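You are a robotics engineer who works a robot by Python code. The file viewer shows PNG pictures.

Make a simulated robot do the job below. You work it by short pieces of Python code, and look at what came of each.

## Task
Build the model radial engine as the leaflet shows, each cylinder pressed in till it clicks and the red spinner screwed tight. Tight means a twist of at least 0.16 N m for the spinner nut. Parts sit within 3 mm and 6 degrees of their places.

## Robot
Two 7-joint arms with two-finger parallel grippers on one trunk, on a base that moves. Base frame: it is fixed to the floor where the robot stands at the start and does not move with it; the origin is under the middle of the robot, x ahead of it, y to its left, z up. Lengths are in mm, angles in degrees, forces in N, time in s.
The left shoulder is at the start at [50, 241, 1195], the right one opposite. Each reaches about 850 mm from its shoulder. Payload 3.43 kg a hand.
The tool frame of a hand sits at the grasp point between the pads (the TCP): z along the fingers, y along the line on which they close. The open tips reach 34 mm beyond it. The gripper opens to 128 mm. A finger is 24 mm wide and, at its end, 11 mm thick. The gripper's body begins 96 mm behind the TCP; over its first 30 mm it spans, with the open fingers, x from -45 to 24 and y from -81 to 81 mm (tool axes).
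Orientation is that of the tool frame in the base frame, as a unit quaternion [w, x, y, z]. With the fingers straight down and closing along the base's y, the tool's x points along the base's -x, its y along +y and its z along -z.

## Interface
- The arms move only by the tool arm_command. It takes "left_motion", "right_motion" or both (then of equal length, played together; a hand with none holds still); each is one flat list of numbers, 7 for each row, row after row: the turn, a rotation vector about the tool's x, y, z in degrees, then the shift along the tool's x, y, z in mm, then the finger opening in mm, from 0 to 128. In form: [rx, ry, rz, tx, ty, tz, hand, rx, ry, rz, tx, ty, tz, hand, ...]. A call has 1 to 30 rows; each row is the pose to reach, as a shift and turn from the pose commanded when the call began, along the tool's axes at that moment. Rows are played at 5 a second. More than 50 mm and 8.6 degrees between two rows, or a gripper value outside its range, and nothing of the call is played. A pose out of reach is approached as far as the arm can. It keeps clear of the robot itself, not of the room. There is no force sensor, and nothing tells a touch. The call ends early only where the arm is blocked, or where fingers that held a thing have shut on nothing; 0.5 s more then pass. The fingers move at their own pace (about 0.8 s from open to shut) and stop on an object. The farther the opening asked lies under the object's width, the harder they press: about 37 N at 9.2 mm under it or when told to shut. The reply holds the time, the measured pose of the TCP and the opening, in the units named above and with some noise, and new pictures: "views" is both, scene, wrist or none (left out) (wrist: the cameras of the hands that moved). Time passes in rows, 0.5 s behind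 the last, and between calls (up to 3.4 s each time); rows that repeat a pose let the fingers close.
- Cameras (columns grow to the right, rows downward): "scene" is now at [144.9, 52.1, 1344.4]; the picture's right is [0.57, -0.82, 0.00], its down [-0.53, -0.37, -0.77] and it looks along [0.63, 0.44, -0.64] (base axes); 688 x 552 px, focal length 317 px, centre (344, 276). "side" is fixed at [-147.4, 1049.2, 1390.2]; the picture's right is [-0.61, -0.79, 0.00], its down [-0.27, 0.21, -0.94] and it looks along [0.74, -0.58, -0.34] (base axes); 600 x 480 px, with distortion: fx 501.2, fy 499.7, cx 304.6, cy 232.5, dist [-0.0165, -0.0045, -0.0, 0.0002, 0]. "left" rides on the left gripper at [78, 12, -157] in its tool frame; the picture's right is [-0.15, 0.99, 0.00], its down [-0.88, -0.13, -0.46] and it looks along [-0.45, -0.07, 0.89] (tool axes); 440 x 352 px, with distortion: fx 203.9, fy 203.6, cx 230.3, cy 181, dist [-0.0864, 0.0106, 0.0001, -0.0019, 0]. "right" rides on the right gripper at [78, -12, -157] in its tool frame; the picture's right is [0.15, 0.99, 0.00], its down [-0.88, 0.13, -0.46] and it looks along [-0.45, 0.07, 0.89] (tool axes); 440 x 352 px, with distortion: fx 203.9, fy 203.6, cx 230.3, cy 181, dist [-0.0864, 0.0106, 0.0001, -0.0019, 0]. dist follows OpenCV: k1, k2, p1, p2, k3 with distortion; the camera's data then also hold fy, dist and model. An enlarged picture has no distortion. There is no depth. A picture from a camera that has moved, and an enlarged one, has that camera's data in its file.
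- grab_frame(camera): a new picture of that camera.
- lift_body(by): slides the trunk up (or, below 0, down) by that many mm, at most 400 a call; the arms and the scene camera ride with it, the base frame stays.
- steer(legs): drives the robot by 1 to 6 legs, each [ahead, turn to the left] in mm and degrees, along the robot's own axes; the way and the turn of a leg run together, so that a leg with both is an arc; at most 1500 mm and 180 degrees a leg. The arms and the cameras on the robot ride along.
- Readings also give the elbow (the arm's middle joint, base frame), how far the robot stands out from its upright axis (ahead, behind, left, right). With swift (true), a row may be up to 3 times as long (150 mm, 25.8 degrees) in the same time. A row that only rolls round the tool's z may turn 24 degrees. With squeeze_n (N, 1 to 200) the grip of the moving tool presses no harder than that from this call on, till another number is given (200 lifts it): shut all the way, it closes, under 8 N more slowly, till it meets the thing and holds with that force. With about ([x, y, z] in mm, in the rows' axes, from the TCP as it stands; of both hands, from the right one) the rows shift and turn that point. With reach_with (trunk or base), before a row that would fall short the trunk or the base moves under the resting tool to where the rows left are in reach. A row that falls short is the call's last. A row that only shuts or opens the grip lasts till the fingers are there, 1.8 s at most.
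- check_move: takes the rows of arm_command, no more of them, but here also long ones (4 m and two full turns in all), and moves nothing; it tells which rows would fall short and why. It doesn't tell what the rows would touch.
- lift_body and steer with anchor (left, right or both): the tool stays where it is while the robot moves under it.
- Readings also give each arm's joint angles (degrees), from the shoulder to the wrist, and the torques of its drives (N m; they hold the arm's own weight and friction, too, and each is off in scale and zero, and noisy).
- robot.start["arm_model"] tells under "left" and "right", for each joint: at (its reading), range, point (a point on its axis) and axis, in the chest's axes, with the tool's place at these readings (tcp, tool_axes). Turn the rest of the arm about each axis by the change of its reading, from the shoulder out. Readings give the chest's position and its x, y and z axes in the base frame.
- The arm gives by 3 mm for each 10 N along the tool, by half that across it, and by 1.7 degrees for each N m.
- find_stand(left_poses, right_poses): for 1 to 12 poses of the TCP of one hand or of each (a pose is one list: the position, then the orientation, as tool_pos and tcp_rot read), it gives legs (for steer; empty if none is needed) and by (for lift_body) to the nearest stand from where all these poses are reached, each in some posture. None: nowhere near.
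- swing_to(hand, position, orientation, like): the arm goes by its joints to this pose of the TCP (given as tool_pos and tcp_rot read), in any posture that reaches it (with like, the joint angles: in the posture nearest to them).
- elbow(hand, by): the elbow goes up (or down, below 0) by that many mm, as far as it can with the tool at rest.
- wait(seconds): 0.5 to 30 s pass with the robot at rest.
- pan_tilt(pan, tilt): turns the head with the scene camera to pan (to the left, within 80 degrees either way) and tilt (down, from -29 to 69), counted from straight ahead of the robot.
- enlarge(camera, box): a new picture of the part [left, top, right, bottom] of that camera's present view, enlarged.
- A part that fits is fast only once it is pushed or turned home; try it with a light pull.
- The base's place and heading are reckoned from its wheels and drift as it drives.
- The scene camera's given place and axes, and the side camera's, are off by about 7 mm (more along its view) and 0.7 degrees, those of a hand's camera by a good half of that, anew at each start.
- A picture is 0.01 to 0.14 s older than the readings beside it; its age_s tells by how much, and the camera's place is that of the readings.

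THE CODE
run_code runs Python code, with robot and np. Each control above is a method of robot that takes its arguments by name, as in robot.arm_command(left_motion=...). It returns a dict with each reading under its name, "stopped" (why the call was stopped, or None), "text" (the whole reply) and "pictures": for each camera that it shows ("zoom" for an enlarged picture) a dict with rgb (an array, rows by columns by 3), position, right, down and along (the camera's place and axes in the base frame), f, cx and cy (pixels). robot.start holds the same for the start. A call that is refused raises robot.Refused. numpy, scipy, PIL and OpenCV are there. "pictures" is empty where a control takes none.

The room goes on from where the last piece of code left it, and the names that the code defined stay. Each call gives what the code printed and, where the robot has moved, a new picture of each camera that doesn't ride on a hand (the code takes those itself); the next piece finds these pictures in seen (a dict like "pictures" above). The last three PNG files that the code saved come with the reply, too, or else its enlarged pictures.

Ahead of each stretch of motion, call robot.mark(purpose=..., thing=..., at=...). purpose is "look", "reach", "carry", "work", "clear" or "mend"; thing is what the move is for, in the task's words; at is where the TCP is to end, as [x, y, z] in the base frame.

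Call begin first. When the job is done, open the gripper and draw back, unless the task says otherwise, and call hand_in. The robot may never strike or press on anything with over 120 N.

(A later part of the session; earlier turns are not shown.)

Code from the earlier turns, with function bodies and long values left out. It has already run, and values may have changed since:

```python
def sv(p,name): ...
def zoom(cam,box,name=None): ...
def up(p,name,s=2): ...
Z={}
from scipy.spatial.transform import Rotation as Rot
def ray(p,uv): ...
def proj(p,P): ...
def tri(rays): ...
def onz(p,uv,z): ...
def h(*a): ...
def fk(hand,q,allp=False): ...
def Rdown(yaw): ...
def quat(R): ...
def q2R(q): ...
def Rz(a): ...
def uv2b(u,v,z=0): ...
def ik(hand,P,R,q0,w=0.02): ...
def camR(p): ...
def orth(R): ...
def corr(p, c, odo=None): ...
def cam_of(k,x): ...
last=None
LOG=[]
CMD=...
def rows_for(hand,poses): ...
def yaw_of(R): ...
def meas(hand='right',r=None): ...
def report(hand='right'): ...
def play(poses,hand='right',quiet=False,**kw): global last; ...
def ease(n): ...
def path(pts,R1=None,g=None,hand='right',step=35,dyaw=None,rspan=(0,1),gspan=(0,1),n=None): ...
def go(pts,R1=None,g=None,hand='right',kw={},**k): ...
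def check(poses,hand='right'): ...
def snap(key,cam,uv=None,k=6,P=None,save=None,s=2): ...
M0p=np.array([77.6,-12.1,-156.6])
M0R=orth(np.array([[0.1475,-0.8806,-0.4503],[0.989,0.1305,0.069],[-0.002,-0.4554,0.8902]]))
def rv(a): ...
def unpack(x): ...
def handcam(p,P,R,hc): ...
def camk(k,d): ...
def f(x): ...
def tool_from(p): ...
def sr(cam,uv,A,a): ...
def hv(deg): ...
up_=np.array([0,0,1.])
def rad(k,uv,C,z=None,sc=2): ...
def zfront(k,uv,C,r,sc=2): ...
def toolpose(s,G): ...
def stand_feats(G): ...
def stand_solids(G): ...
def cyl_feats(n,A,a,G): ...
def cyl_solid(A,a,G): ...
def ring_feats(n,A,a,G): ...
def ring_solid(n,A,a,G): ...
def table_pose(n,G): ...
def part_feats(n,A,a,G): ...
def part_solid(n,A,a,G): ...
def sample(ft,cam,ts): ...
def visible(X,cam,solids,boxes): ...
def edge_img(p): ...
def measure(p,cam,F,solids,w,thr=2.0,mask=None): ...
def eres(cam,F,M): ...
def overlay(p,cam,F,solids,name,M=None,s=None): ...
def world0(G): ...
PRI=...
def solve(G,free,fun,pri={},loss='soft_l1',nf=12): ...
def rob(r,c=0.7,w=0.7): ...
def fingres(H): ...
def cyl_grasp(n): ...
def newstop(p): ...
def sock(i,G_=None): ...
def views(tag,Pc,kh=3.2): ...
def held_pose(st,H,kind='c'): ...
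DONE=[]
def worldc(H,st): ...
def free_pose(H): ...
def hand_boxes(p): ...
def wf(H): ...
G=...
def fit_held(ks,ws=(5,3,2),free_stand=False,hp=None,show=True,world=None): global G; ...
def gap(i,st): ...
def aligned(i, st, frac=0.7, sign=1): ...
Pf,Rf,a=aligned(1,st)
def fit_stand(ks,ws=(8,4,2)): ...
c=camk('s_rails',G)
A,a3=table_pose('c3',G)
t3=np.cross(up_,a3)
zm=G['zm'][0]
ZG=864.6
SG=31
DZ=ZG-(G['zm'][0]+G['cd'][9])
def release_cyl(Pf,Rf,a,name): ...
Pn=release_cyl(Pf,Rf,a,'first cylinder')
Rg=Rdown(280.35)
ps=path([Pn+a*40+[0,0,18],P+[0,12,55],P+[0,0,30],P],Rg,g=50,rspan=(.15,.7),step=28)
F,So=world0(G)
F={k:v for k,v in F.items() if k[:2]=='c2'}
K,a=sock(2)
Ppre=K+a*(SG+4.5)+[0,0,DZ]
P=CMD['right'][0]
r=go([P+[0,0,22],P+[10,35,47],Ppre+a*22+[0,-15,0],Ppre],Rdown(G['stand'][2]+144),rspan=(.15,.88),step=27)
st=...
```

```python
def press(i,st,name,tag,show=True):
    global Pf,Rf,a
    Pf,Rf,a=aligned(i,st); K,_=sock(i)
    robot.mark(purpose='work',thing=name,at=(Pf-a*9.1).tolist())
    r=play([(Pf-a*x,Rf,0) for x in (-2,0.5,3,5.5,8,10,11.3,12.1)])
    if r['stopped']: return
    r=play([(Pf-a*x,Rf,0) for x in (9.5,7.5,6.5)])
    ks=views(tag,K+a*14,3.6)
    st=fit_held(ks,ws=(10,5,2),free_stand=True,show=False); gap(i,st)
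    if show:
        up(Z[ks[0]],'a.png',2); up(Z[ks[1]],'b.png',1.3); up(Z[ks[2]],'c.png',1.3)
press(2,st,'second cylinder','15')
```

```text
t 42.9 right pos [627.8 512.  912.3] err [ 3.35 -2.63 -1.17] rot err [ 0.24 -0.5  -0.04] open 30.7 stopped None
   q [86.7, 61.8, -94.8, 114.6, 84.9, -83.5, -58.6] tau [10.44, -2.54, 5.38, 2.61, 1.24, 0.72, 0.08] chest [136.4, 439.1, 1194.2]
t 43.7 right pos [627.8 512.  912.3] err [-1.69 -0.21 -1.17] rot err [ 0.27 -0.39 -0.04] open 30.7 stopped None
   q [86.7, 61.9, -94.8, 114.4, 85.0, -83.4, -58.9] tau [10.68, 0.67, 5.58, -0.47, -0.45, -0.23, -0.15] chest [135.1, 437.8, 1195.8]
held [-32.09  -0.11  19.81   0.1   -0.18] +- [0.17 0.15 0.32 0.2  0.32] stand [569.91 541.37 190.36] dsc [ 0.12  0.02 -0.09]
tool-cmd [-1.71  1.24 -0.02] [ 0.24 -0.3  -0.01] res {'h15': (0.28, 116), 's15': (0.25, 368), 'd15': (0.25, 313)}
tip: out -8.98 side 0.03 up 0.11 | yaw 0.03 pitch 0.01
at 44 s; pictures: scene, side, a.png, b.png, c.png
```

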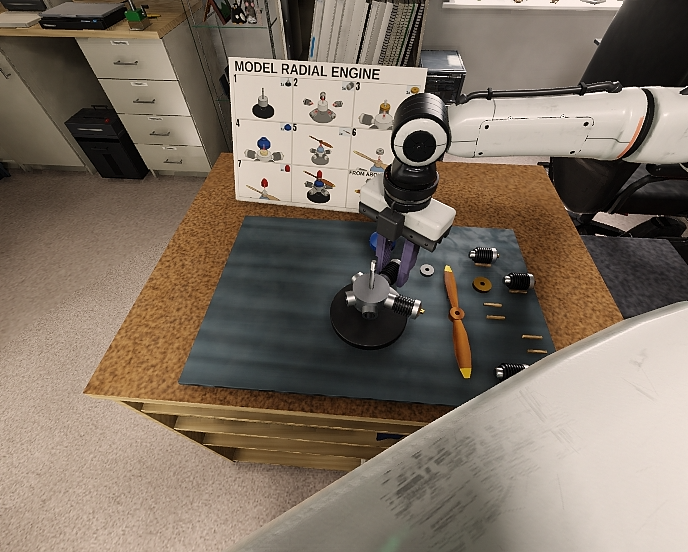

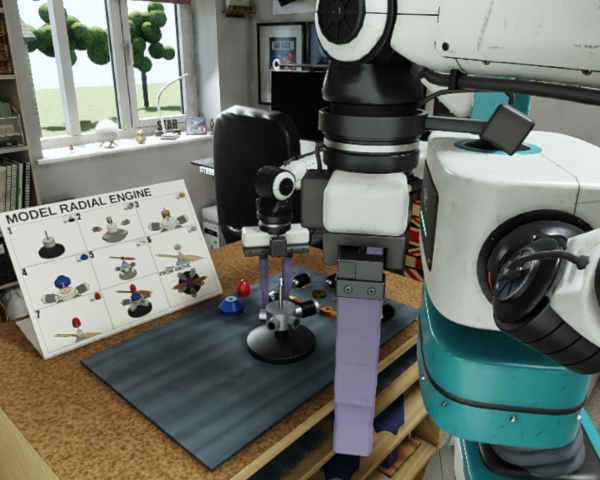

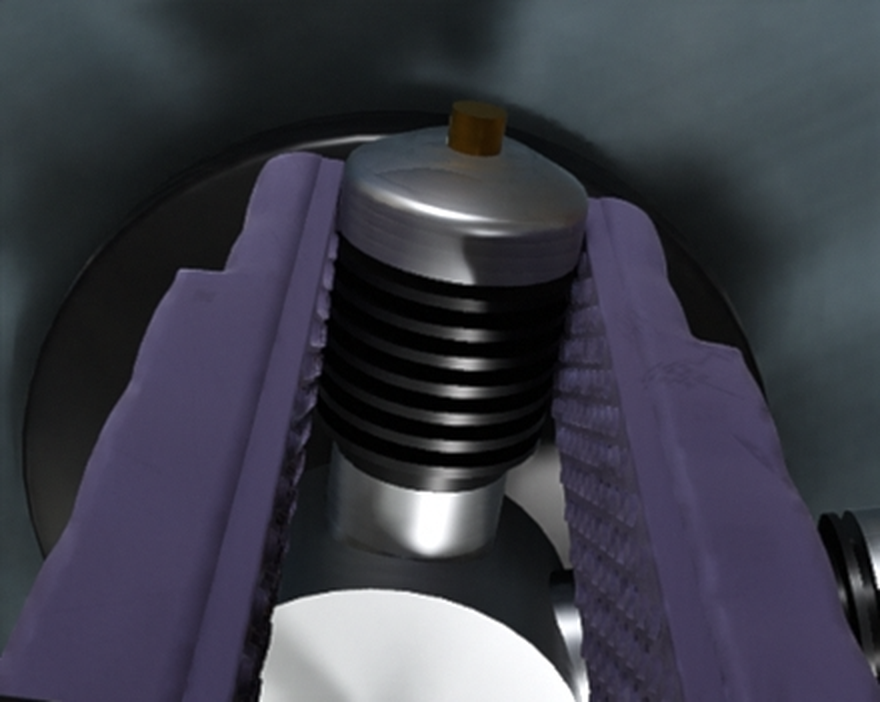

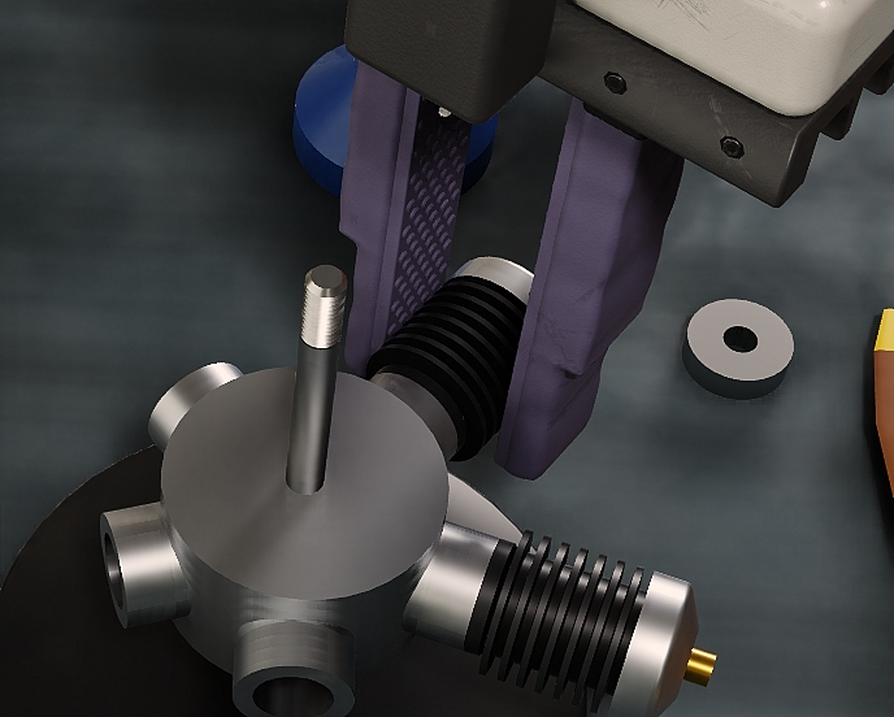

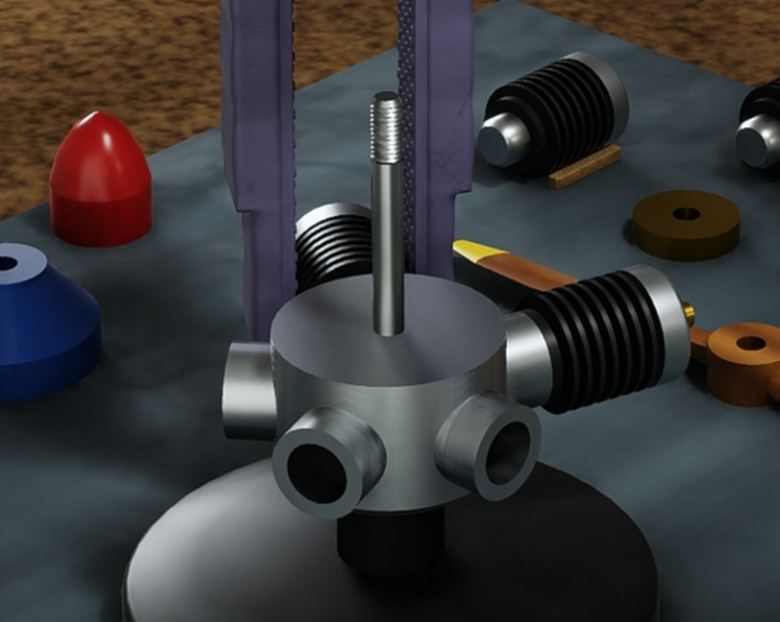

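```python
Pn=release_cyl(Pf,Rf,a,'second cylinder'); DONE.append(2)
P=cyl_grasp('c4'); Rg=Rdown(280.3)
robot.mark(purpose='reach',thing='third cylinder',at=P.tolist())
ps=path([Pn+a*26+[0,0,30],Pn+a*48+[0,-25,38],P+[0,14,55],P+[0,0,30],P],Rg,g=50,rspan=(.13,.8),step=30)
r=play(ps+[(P,Rg,0)])
if not r['stopped'] and 29.5<r['right_opening']<32:
    G['held']=np.array([-SG-.5,0,DZ,0,0.])
    K,a=sock(3); Ppre=K+a*(SG+5)+[0,0,DZ]; z=Ppre[2]
    robot.mark(purpose='carry',thing='third cylinder',at=(Ppre-a*13.6).tolist())
    r=go([P+[0,0,22],P+[2,35,47],[708,470,z],[690,575,z],Ppre+a*22+[6,-4,0],Ppre],Rdown(G['stand'][2]+216),rspan=(.07,.94),step=30)
    if not r['stopped']:
        ks=views('16',K+a*14,3.6); st=fit_held(ks); d=gap(3,st)
```

```text
t 48.8 right pos [706.4 271.9 863.8] err [-0.39 -1.67 -0.8 ] rot err [0.07 0.09 0.09] open 31.0 stopped None
   q [81.4, 98.5, -100.3, 109.9, 84.7, -71.8, -45.5] tau [4.99, 1.13, 6.02, -0.53, -0.47, 0.69, -0.01] chest [135.6, 439.4, 1193.3]
t 53.2 right pos [622.1 595.7 911.7] err [-1.09 -1.54 -1.43] rot err [ 0.05 -0.11 -0.2 ] open 30.8 stopped None
   q [89.8, 45.7, -97.7, 101.5, 88.1, -82.3, -127.5] tau [13.23, -1.76, 6.35, -0.21, 0.15, 0.01, 0.08] chest [135.8, 438.7, 1191.9]
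held [-32.37  -0.02  18.53   0.13   0.27] +- [0.18 0.13 0.3  0.17 0.23] stand [569.91 541.37 190.36] dsc [ 0.05  0.04 -0.03]
tool-cmd [ 0.11  0.57 -0.77] [ 0.07 -0.04 -0.15] res {'h16': (0.25, 142), 's16': (0.25, 358), 'd16': (0.25, 340)}
tip: out 4.15 side 0.42 up 0.36 | yaw -0.28 pitch 0.35
at 53 s; pictures: scene, side, a.png, b.png, c.png
```

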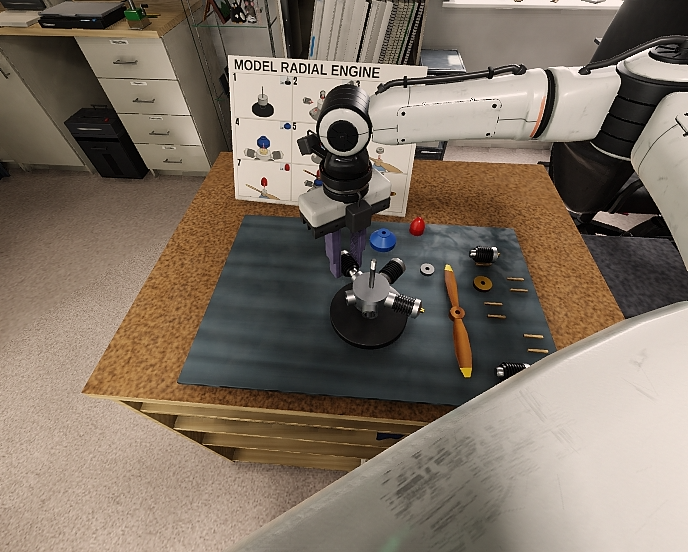

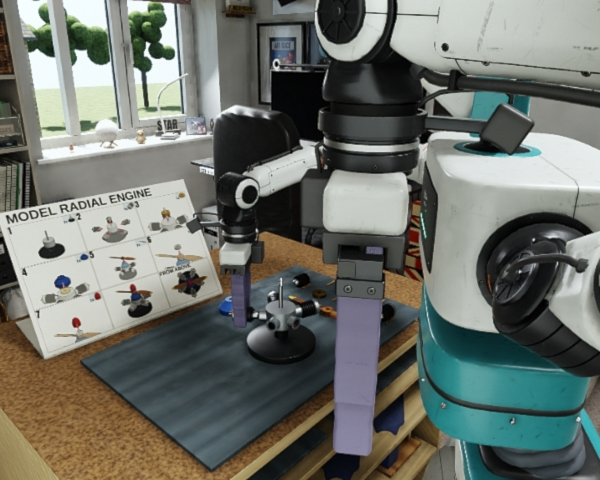

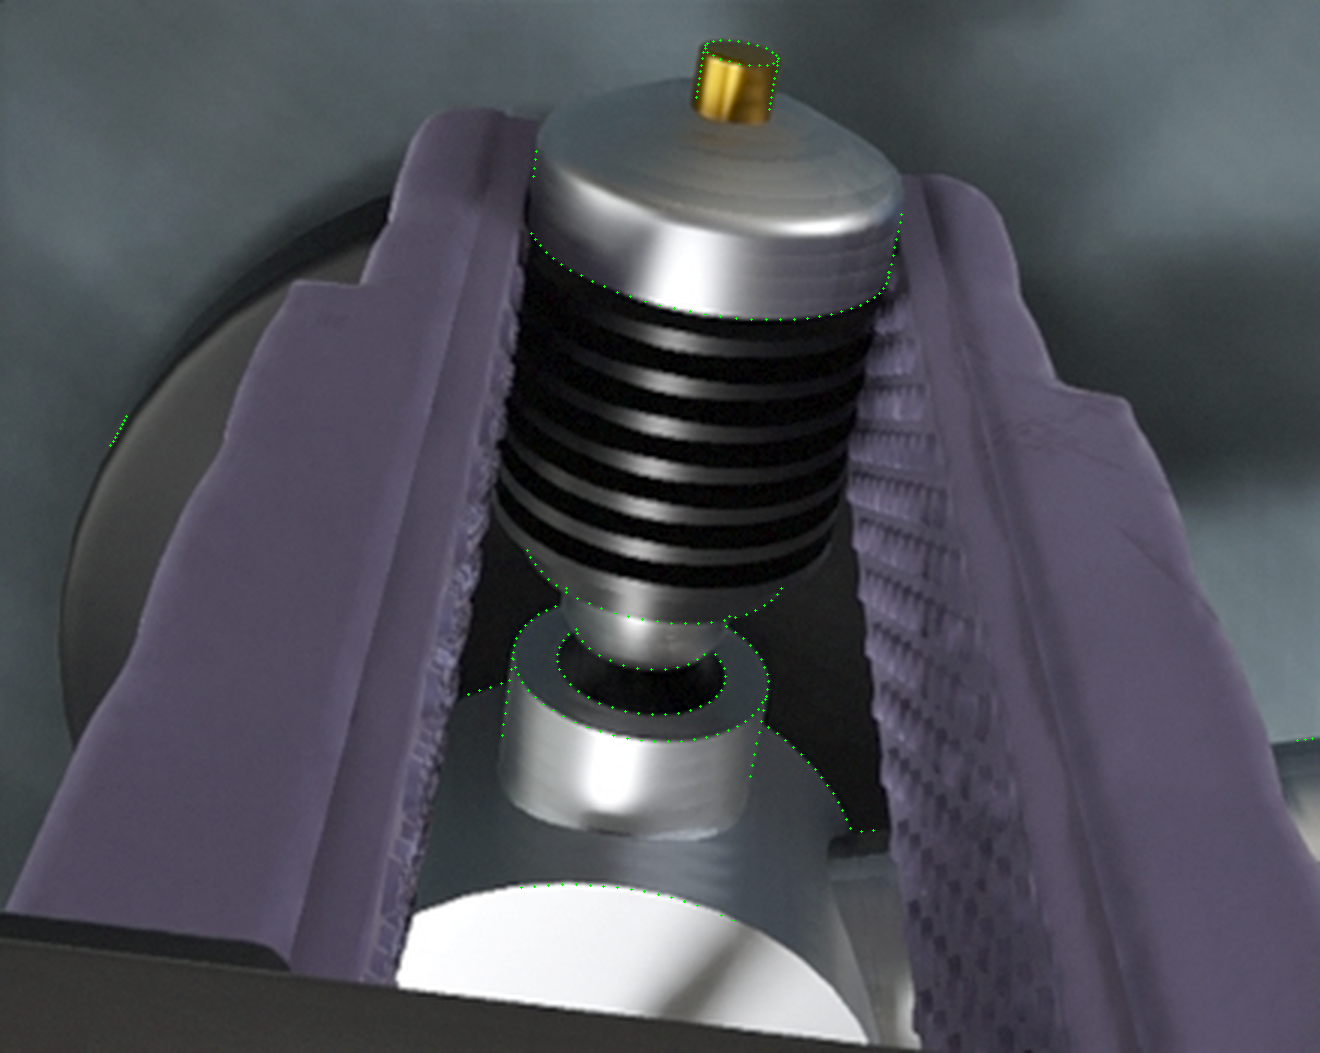

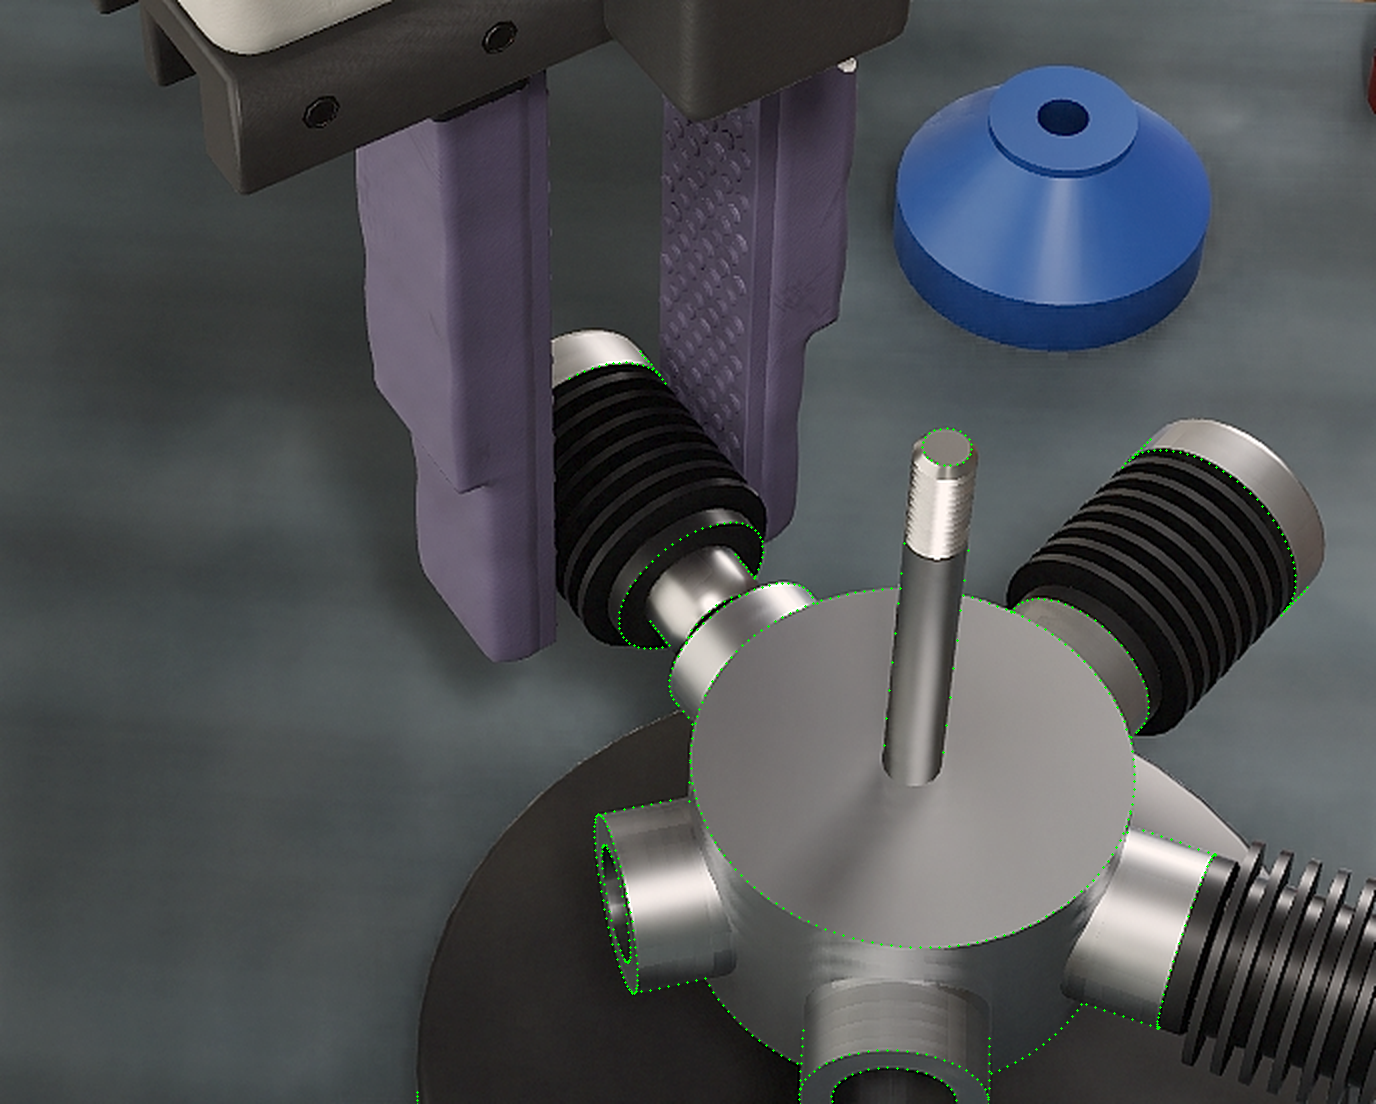

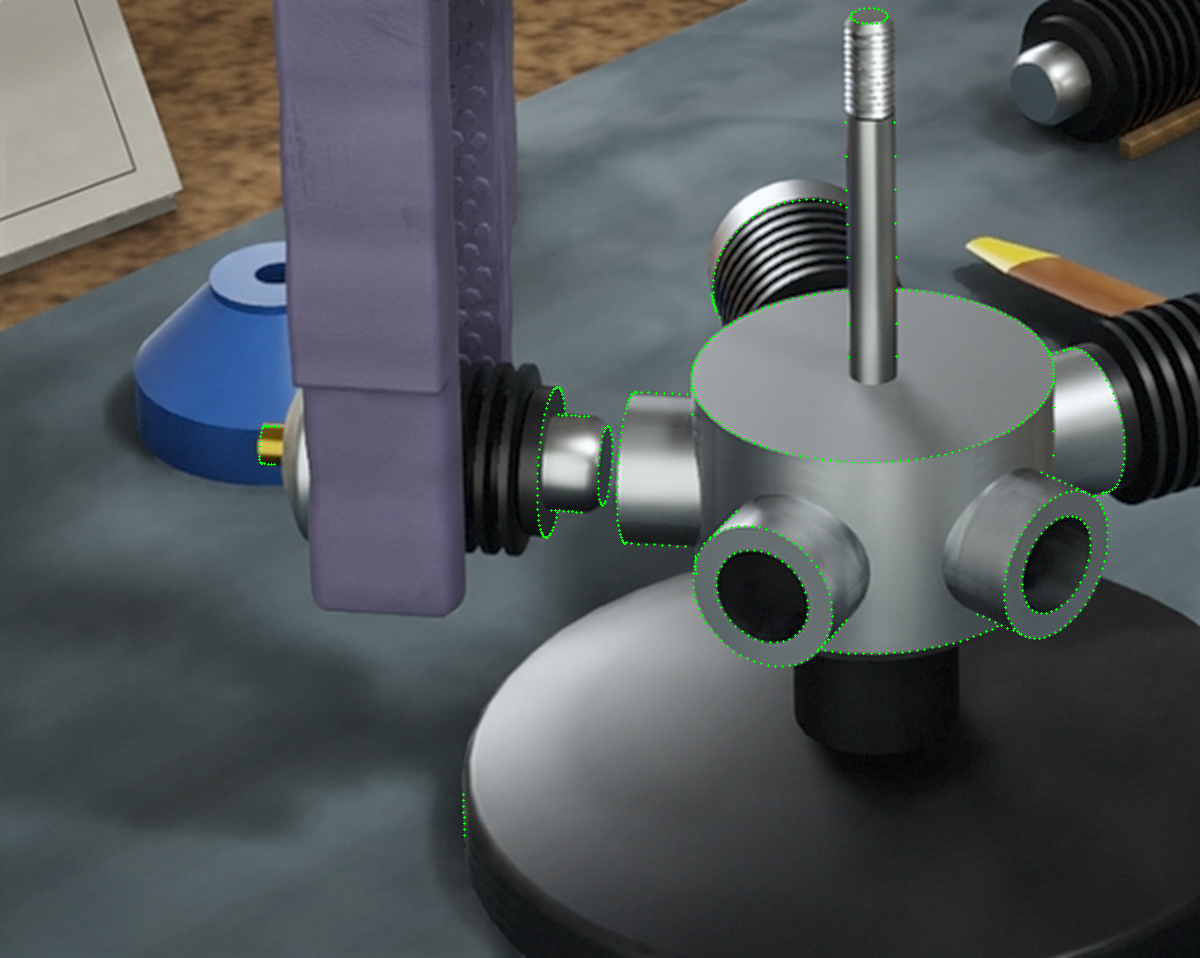

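```python
press(3,st,'third cylinder','17')
A1,a1=table_pose('c1',G)
def tilt_grasp(n,t):
    A,a=table_pose(n,G); R=Rdown(280.4)@rv(np.array([t,0,0.])); return A+a*SG-R[:,2]*DZ,R
for t in (0,-4,-7,-10):
    P,R=tilt_grasp('c1',t); print(t,P,R[:,2])
    check([([660,600,960],Rdown(30),50),([650,450,960],Rdown(330),50),(P+[0,0,50],R,50),(P,R,50)])
K4,a4=sock(4)
check([([660,600,960],Rdown(30),50),([650,450,960],Rdown(330),50),([758,339,900],Rdown(280),50),([520,400,950],Rdown(210),50),([460,550,913],Rdown(160),50),(K4+a4*55+[0,0,DZ],Rdown(118.4),50),(K4+a4*20+[0,0,DZ],Rdown(118.4),50)])
```

```text
t 54.8 right pos [614.1 586.8 911.2] err [ 1.83  1.48 -1.44] rot err [ 0.37 -0.33 -0.14] open 30.8 stopped None
   q [89.7, 47.5, -97.6, 105.1, 87.4, -82.3, -126.0] tau [11.6, -1.09, 4.73, 1.88, 1.13, -0.59, 0.08] chest [136.3, 439.1, 1191.9]
t 55.6 right pos [614.2 586.8 911.2] err [-1.93 -2.58 -1.44] rot err [ 0.18 -0.17 -0.04] open 30.8 stopped None
   q [89.6, 47.2, -97.6, 104.6, 87.6, -82.4, -126.3] tau [13.53, -1.59, 6.67, -1.68, -0.8, 0.64, -0.1] chest [135.4, 438.2, 1191.9]
held [-32.44  -0.03  18.58   0.27  -0.  ] +- [0.18 0.16 0.32 0.21 0.3 ] stand [569.87 541.26 190.35] dsc [ 0.08 -0.01 -0.03]
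tool-cmd [-1.65 -1.38 -0.65] [ 0.21 -0.14 -0.02] res {'h17': (0.33, 110), 's17': (0.25, 347), 'd17': (0.24, 314)}
tip: out -9.03 side -0.08 up -0.02 | yaw -0.08 pitch -0.00
0 [513.2  294.41 864.6 ] [ 0.  0. -1.]
right hand would fall short: row 3, 4 (row 3: joint 4 at its end (1 is at the shoulder); short by 67.0 mm and 15.0 degrees; the last pose is in reach with the trunk moved by -250.0 mm; with reach_with the robot looks for a place from which the rows are in reach)
-4 [514.55 294.66 864.55] [-0.07 -0.01 -1.  ]
right hand would fall short: row 3, 4 (row 3: joint 4 at its end (1 is at the shoulder); short by 47.0 mm and 10.0 degrees; the last pose is in reach with the trunk moved by -250.0 mm; with reach_with the robot looks for a place from which the rows are in reach)
-7 [515.56 294.85 864.45] [-0.12 -0.02 -0.99]
right hand would fall short: row 3 (row 3: joint 4 at its end (1 is at the shoulder); short by 29.0 mm and 7.0 degrees; another posture of the arm reaches the last pose; with reach_with the robot looks for a place from which the rows are in reach)
-10 [516.57 295.03 864.3 ] [-0.17 -0.03 -0.98]
every row is in reach
right hand would fall short: row 4, 5, 6, 7 (row 4: joint 7 at its end (1 is at the shoulder); short by 116.0 mm and 137.0 degrees; another posture of the arm reaches the last pose; with reach_with the robot looks for a place from which the rows are in reach)
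at 56 s; pictures: scene, side, a.png, b.png, c.png
```

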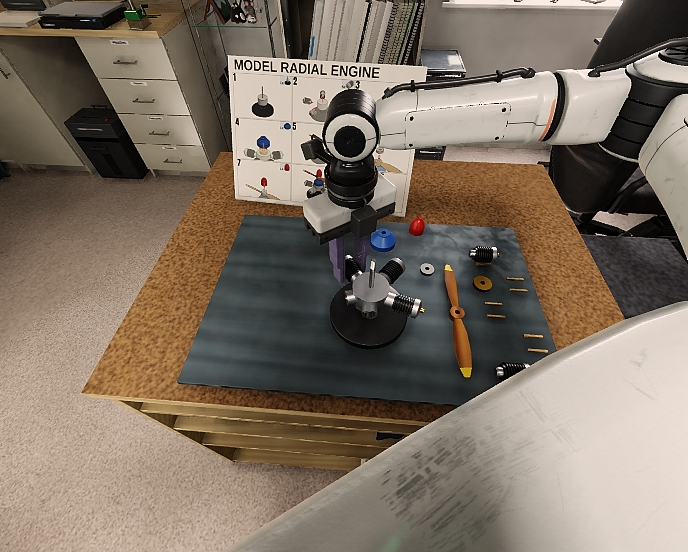

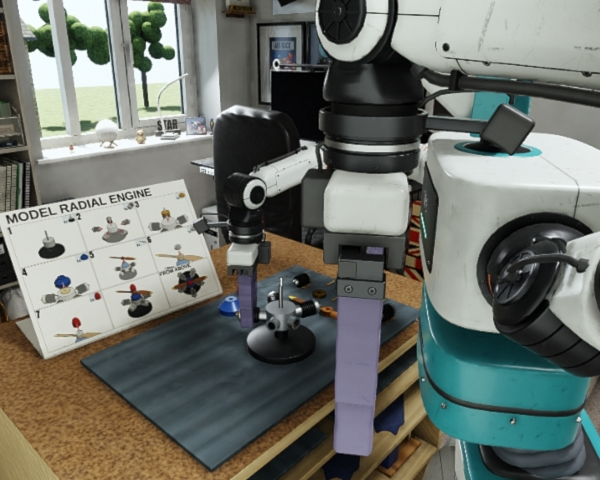

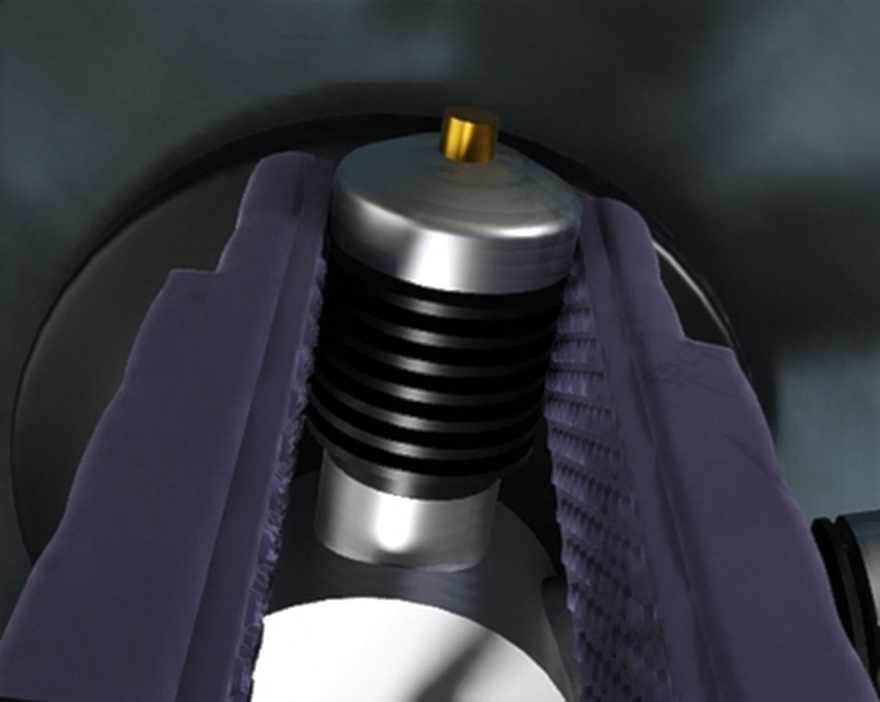

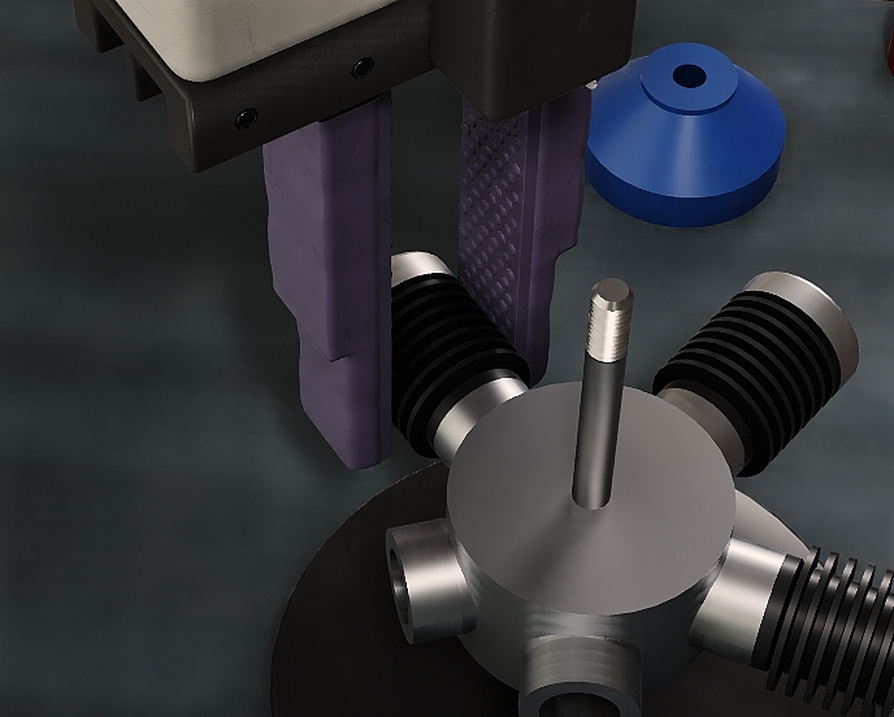

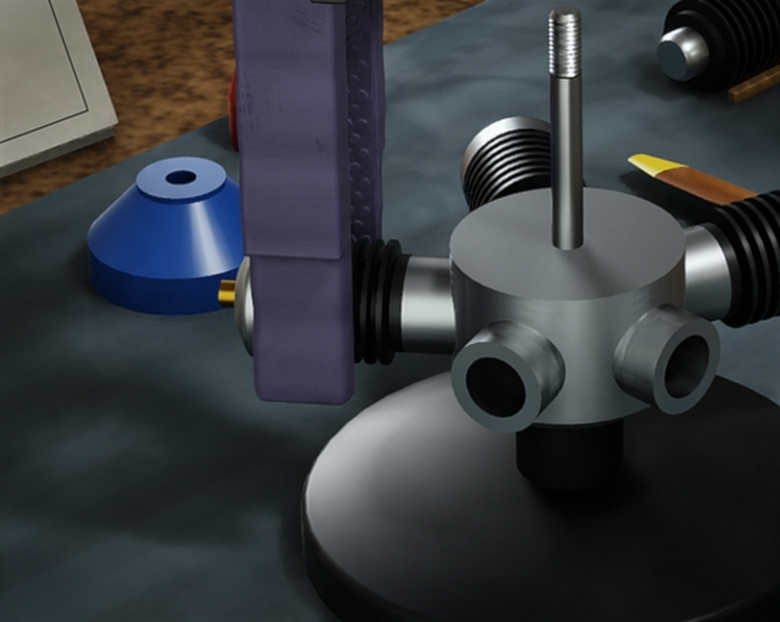

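```python
Pn=release_cyl(Pf,Rf,a,'third cylinder'); DONE.append(3)
P=cyl_grasp('c1')
robot.mark(purpose='reach',thing='fourth cylinder',at=P.tolist())
r=go([Pn+a*8+[0,0,30],[640,575,962],[645,500,962],[610,400,945]],Rdown(280.4),rspan=(.12,1),step=30)
if not r['stopped']:
    Pm0,Rm0=meas(); ch0=np.array(last['chest position'])
    r=robot.steer(legs=[[-70,0]]); last=r; LOG.append(('steer',None,{k:v for k,v in r.items() if k!='pictures'})); print(r['text'])
    Pm1,Rm1=meas(); print(Pm1-Pm0,yaw_of(Rm1)-yaw_of(Rm0))
```

```text
t 60.8 right pos [608.7 399.3 944.4] err [-1.3 -0.7 -0.6] rot err [-0.06 -0.25 -0.01] open 49.8 stopped None
   q [90.9, 85.2, -94.4, 130.6, 87.5, -87.4, -12.2] tau [5.97, -1.64, 5.06, -0.09, -0.02, 0.12, 0.1] chest [135.9, 440.2, 1196.3]
t: 62.1
left_tool_pos: [35.3, 759.9, 1176.2]
left_tcp_rot: [0.0, -0.364, 0.931, 0.0]
left_opening: 128.1
left_joint angles: [28.5, 128.7, 10.7, 133.3, -35.9, 93.3, -141.7]
left_joint torques: [1.46, 5.74, 1.46, -4.93, -0.07, -0.09, 0.08]
left_elbow: [-261.1, 728.6, 1378.5]
right_tool_pos: [556.3, 351.3, 944.0]
right_tcp_rot: [-0.002, 0.768, -0.64, 0.002]
right_opening: 49.8
right_joint angles: [90.9, 85.3, -94.4, 130.6, 87.5, -87.4, -12.3]
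right_joint torques: [6.98, -1.31, 4.73, 0.05, 0.05, 0.12, 0.07]
right_elbow: [528.1, 51.2, 1193.9]
trunk travel left (down, up): [-367.0, 34.0]
robot x, y, heading: [85.7, 391.7, 42.7]
stands out: [388.0, 280.0, 555.0, 611.0]
chest position: [84.7, 391.3, 1195.9]
chest axes: [[0.7355, 0.6776, 0.0005], [-0.6776, 0.7355, 0.0], [-0.0004, -0.0003, 1.0]]
head pan, tilt: [-28.0, 52.0]
[-52.4 -48.   -0.4] 0.00012781496786828939
at 62 s; pictures: scene, side
```

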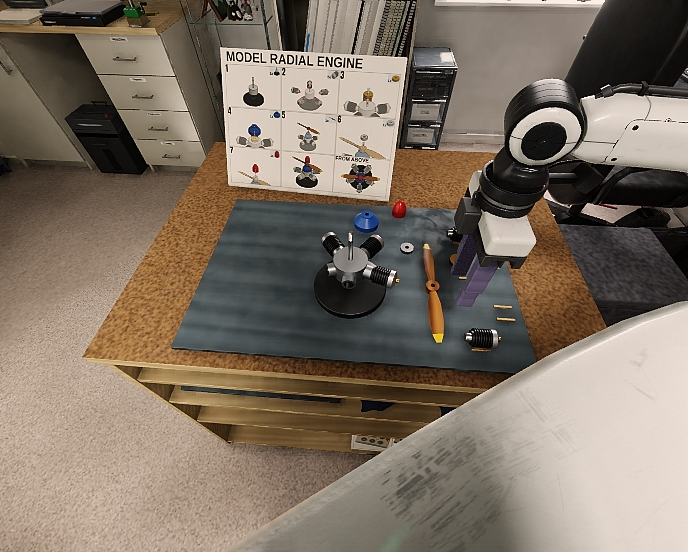

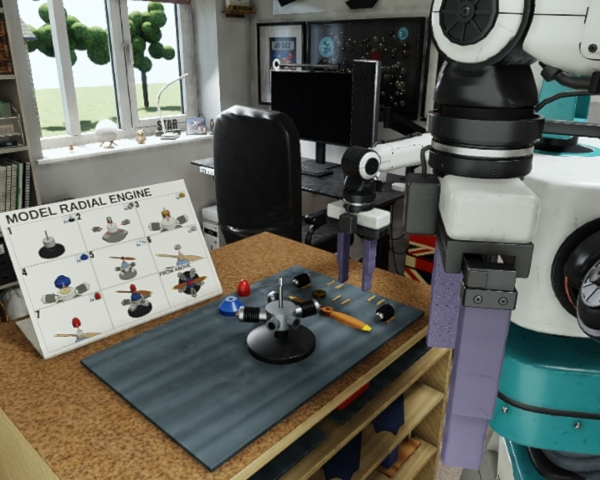

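```python
CMD['right'][0]=CMD['right'][0]+np.array([-52.2,-47.9,0])
snap('s18a','scene',P=[570,541,900],k=5.5); snap('s18b','scene',P=[560,350,840],k=4.5); snap('s18c','scene',P=[750,490,840],k=6)
newstop(snap('h18a','right',P=[513,295,845],k=5)); snap('h18b','right',P=[690,341,837],k=5); snap('h18c','right',P=[698,448,837],k=5); snap('h18d','right',P=[605,387,843],k=5)
PARTS=['c1','c5','grey','brown','prop','blue','red']
def world1(H,st=None):
    F,So=worldc(H,None)
    for n in PARTS: A,a_=table_pose(n,H); F.update(part_feats(n,A,a_,H)); So+=part_solid(n,A,a_,H)
    return F,So
STEER=len(LOG); G['odo2']=np.zeros(3); PRI['odo2']=(np.zeros(3),[3,3,.5])
def camk(k,d):
    p=Z[k]
    if p['cam']=='scene0': return corr(p,d['sc'],d['odo'])
    if p['cam']=='scene': return corr(p,d['sc'],d['odo2'] if p.get('stop',0)>=STEER else None)
    if p['cam']=='side': return corr(p,d['si'],d['odo'])
    return handcam(p,*toolpose(p['stop'],d),d['hc'])
st=Z['h18a']['stop']; key='st%d'%st; G[key]=np.zeros(6)
ks=['s18a','s18b','s18c','h18a','h18b','h18c','h18d']
for w in (8,4,2):
    F,So=world1(G); M={k:measure(Z[k],camk(k,G),F,So,w) for k in ks}
    G,sd_,s=solve(G,['odo2',key],lambda H:np.concatenate([rob(eres(camk(k,H),F_,M[k])) for F_ in [world1(H)[0]] for k in ks]),{key:(np.zeros(6),[1.5,1.5,.6,.08,.08,.15])})
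F,So=world1(G); P_,R_=toolpose(st,G)
print(G['odo2'],sd_, 'tool-cmd',P_-CMD['right'][0],np.degrees(Rot.from_matrix(R_@CMD['right'][1].T).as_rotvec()))
print({k:(round(float(np.median(np.abs(e))),2),len(e)) for k in ks for e in [eres(camk(k,G),F,M[k])] if len(e)})
for k,nm in zip(['s18a','s18b','h18a'],['a.png','b.png','c.png']): overlay(Z[k],camk(k,G),F,So,nm)
```

```text
[-0.44  0.5   0.07] {'odo2': array([0.03, 0.02, 0.01]), 'st24': array([0.15, 0.09, 0.17, 0.05, 0.06, 0.02])} tool-cmd [-0.17  0.08  0.46] [-0.12 -0.2   0.04]
{'s18a': (0.24, 558), 's18b': (0.25, 213), 's18c': (0.24, 375), 'h18a': (0.25, 82), 'h18b': (0.26, 97), 'h18c': (0.23, 84), 'h18d': (0.23, 28)}
at 62 s; pictures: a.png, b.png, c.png
```

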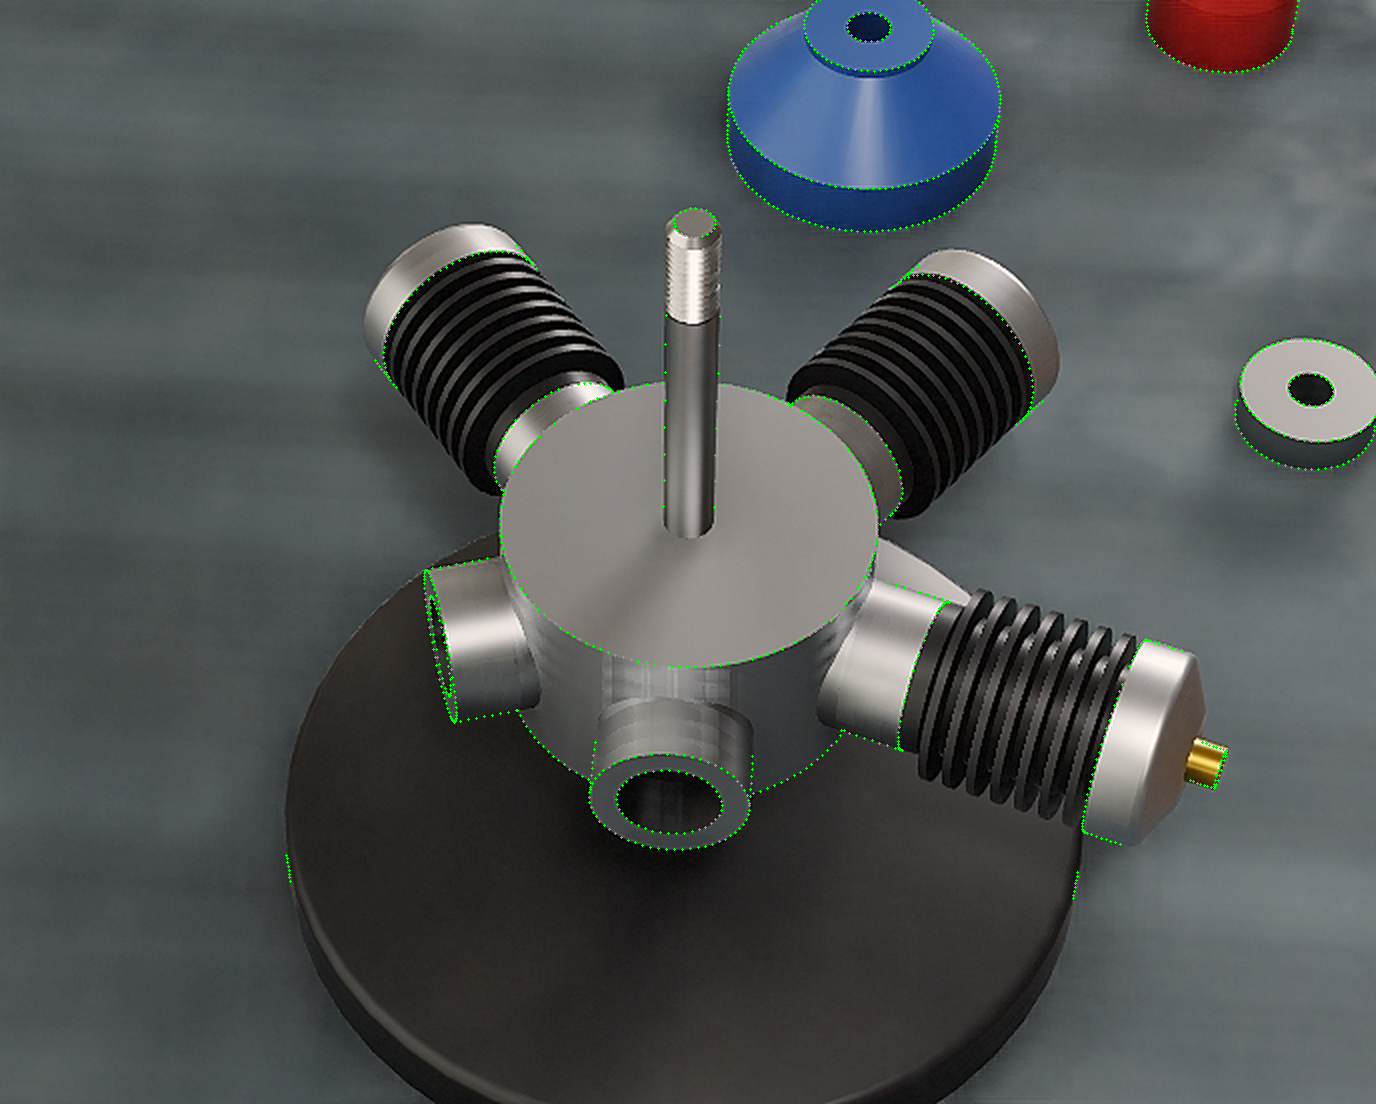

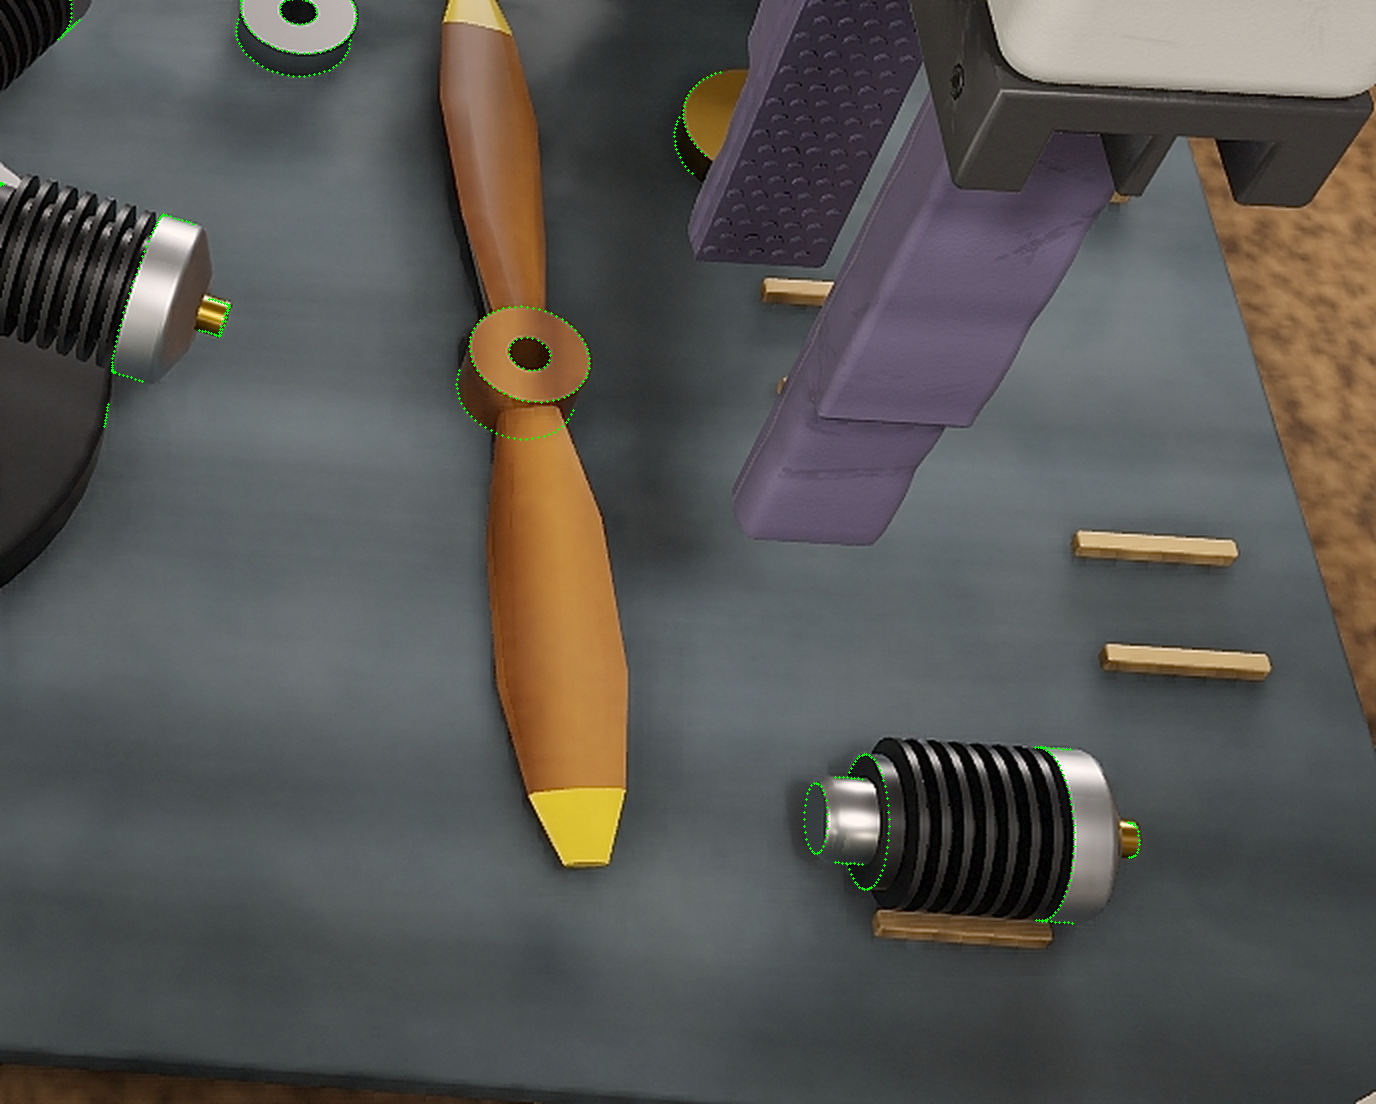

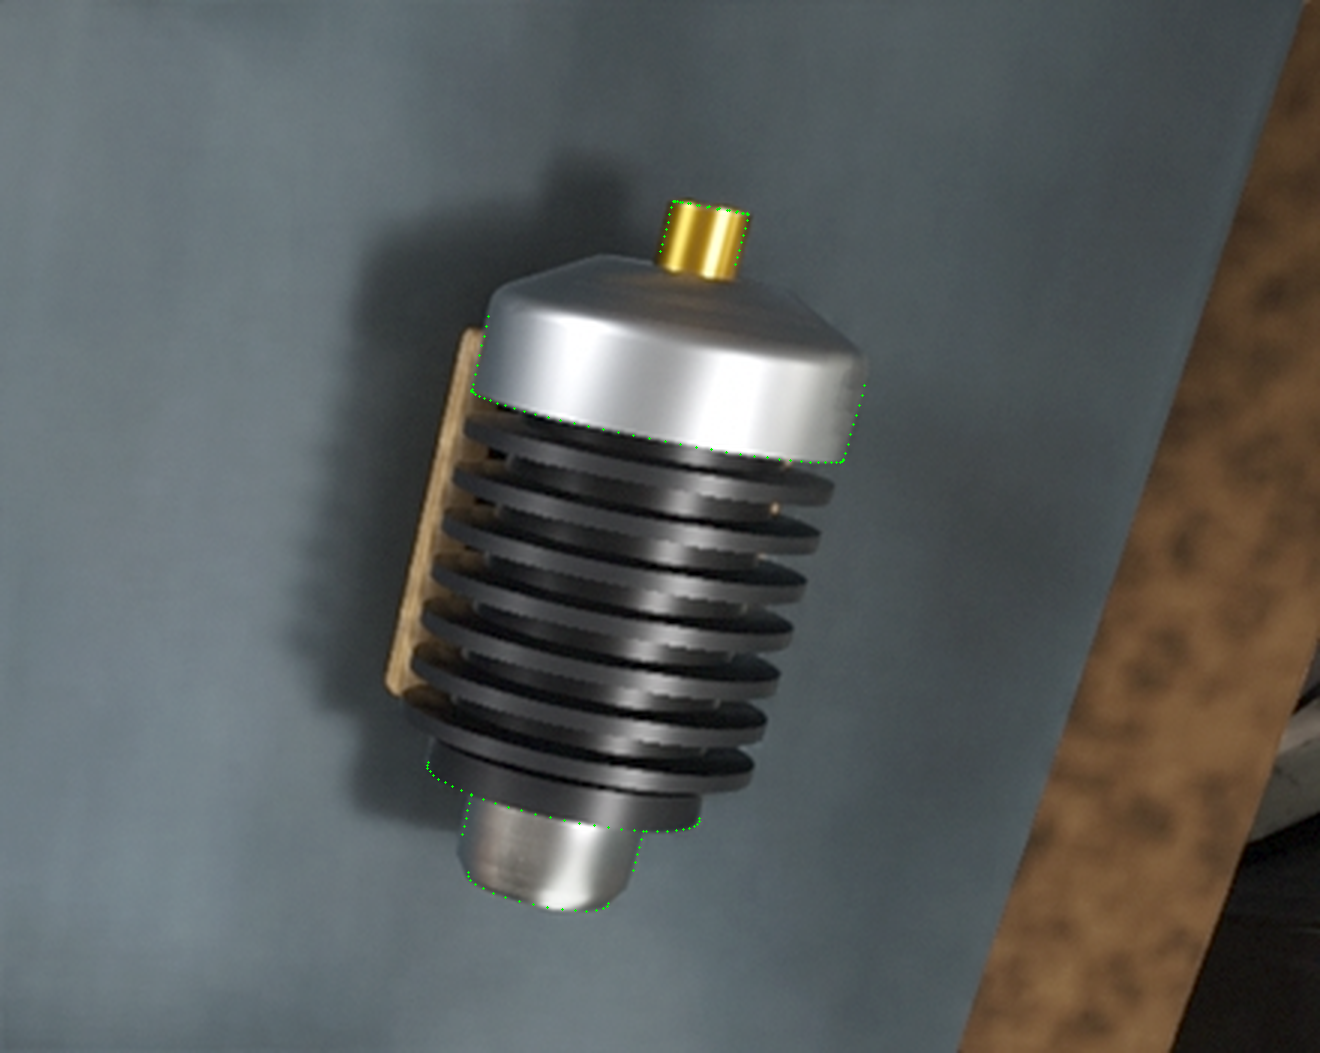

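```python
P=cyl_grasp('c1'); Rg=Rdown(280.35); K,a=sock(4); Ppre=K+a*(SG+5)+[0,0,DZ]; z=Ppre[2]; C=np.r_[G['stand'][:2],z]
print(Ppre)
check([(P+[3,5,48],Rg,50),(P,Rg,50),(P+[0,0,22],Rg,50),(P+[-3,35,47],Rdown(272),50),([475,470,z],Rdown(215),50),(C+hv(165)*108,Rdown(160),50),(Ppre+a*20,Rdown(120),50),(Ppre-a*17,Rdown(118.35),50)])
ch=np.array(last['chest position']); Rc=np.array(last['chest axes']).T; q=np.array(last['right_joint angles'])
for Pq,Rq in [(P+[3,5,48],Rg),(P,Rg),(P+[-3,35,47],Rdown(272)),([475,470,z],Rdown(215)),(C+hv(165)*108,Rdown(160)),(Ppre+a*20,Rdown(120)),(Ppre-a*17,Rdown(118.35))]:
    q,e=ik('right',Rc.T@(Pq-ch),Rc.T@Rq,q); print(q,round(e,2))
```

```text
[533.21 609.21 913.13]
every row is in reach
[ 86.7   97.78 -99.11 140.98  80.63 -81.91 -13.87] 0.0
[  81.07   96.13 -105.82  138.91   71.52  -73.34  -12.32] 0.0
[ 87.26  90.26 -99.6  140.41  80.46 -82.17   1.45] 0.0
[ 87.44  56.09 -97.38 129.59  82.84 -83.6   81.64] 0.01
[ 87.21  36.99 -95.61 112.65  85.14 -84.14 138.67] 0.0
[ 86.98  30.23 -94.32  92.61  87.15 -84.29 165.27] 0.0
[ 87.08  36.72 -94.55  97.19  86.91 -84.06 165.03] 0.0
at 62 s; pictures: scene, side
```

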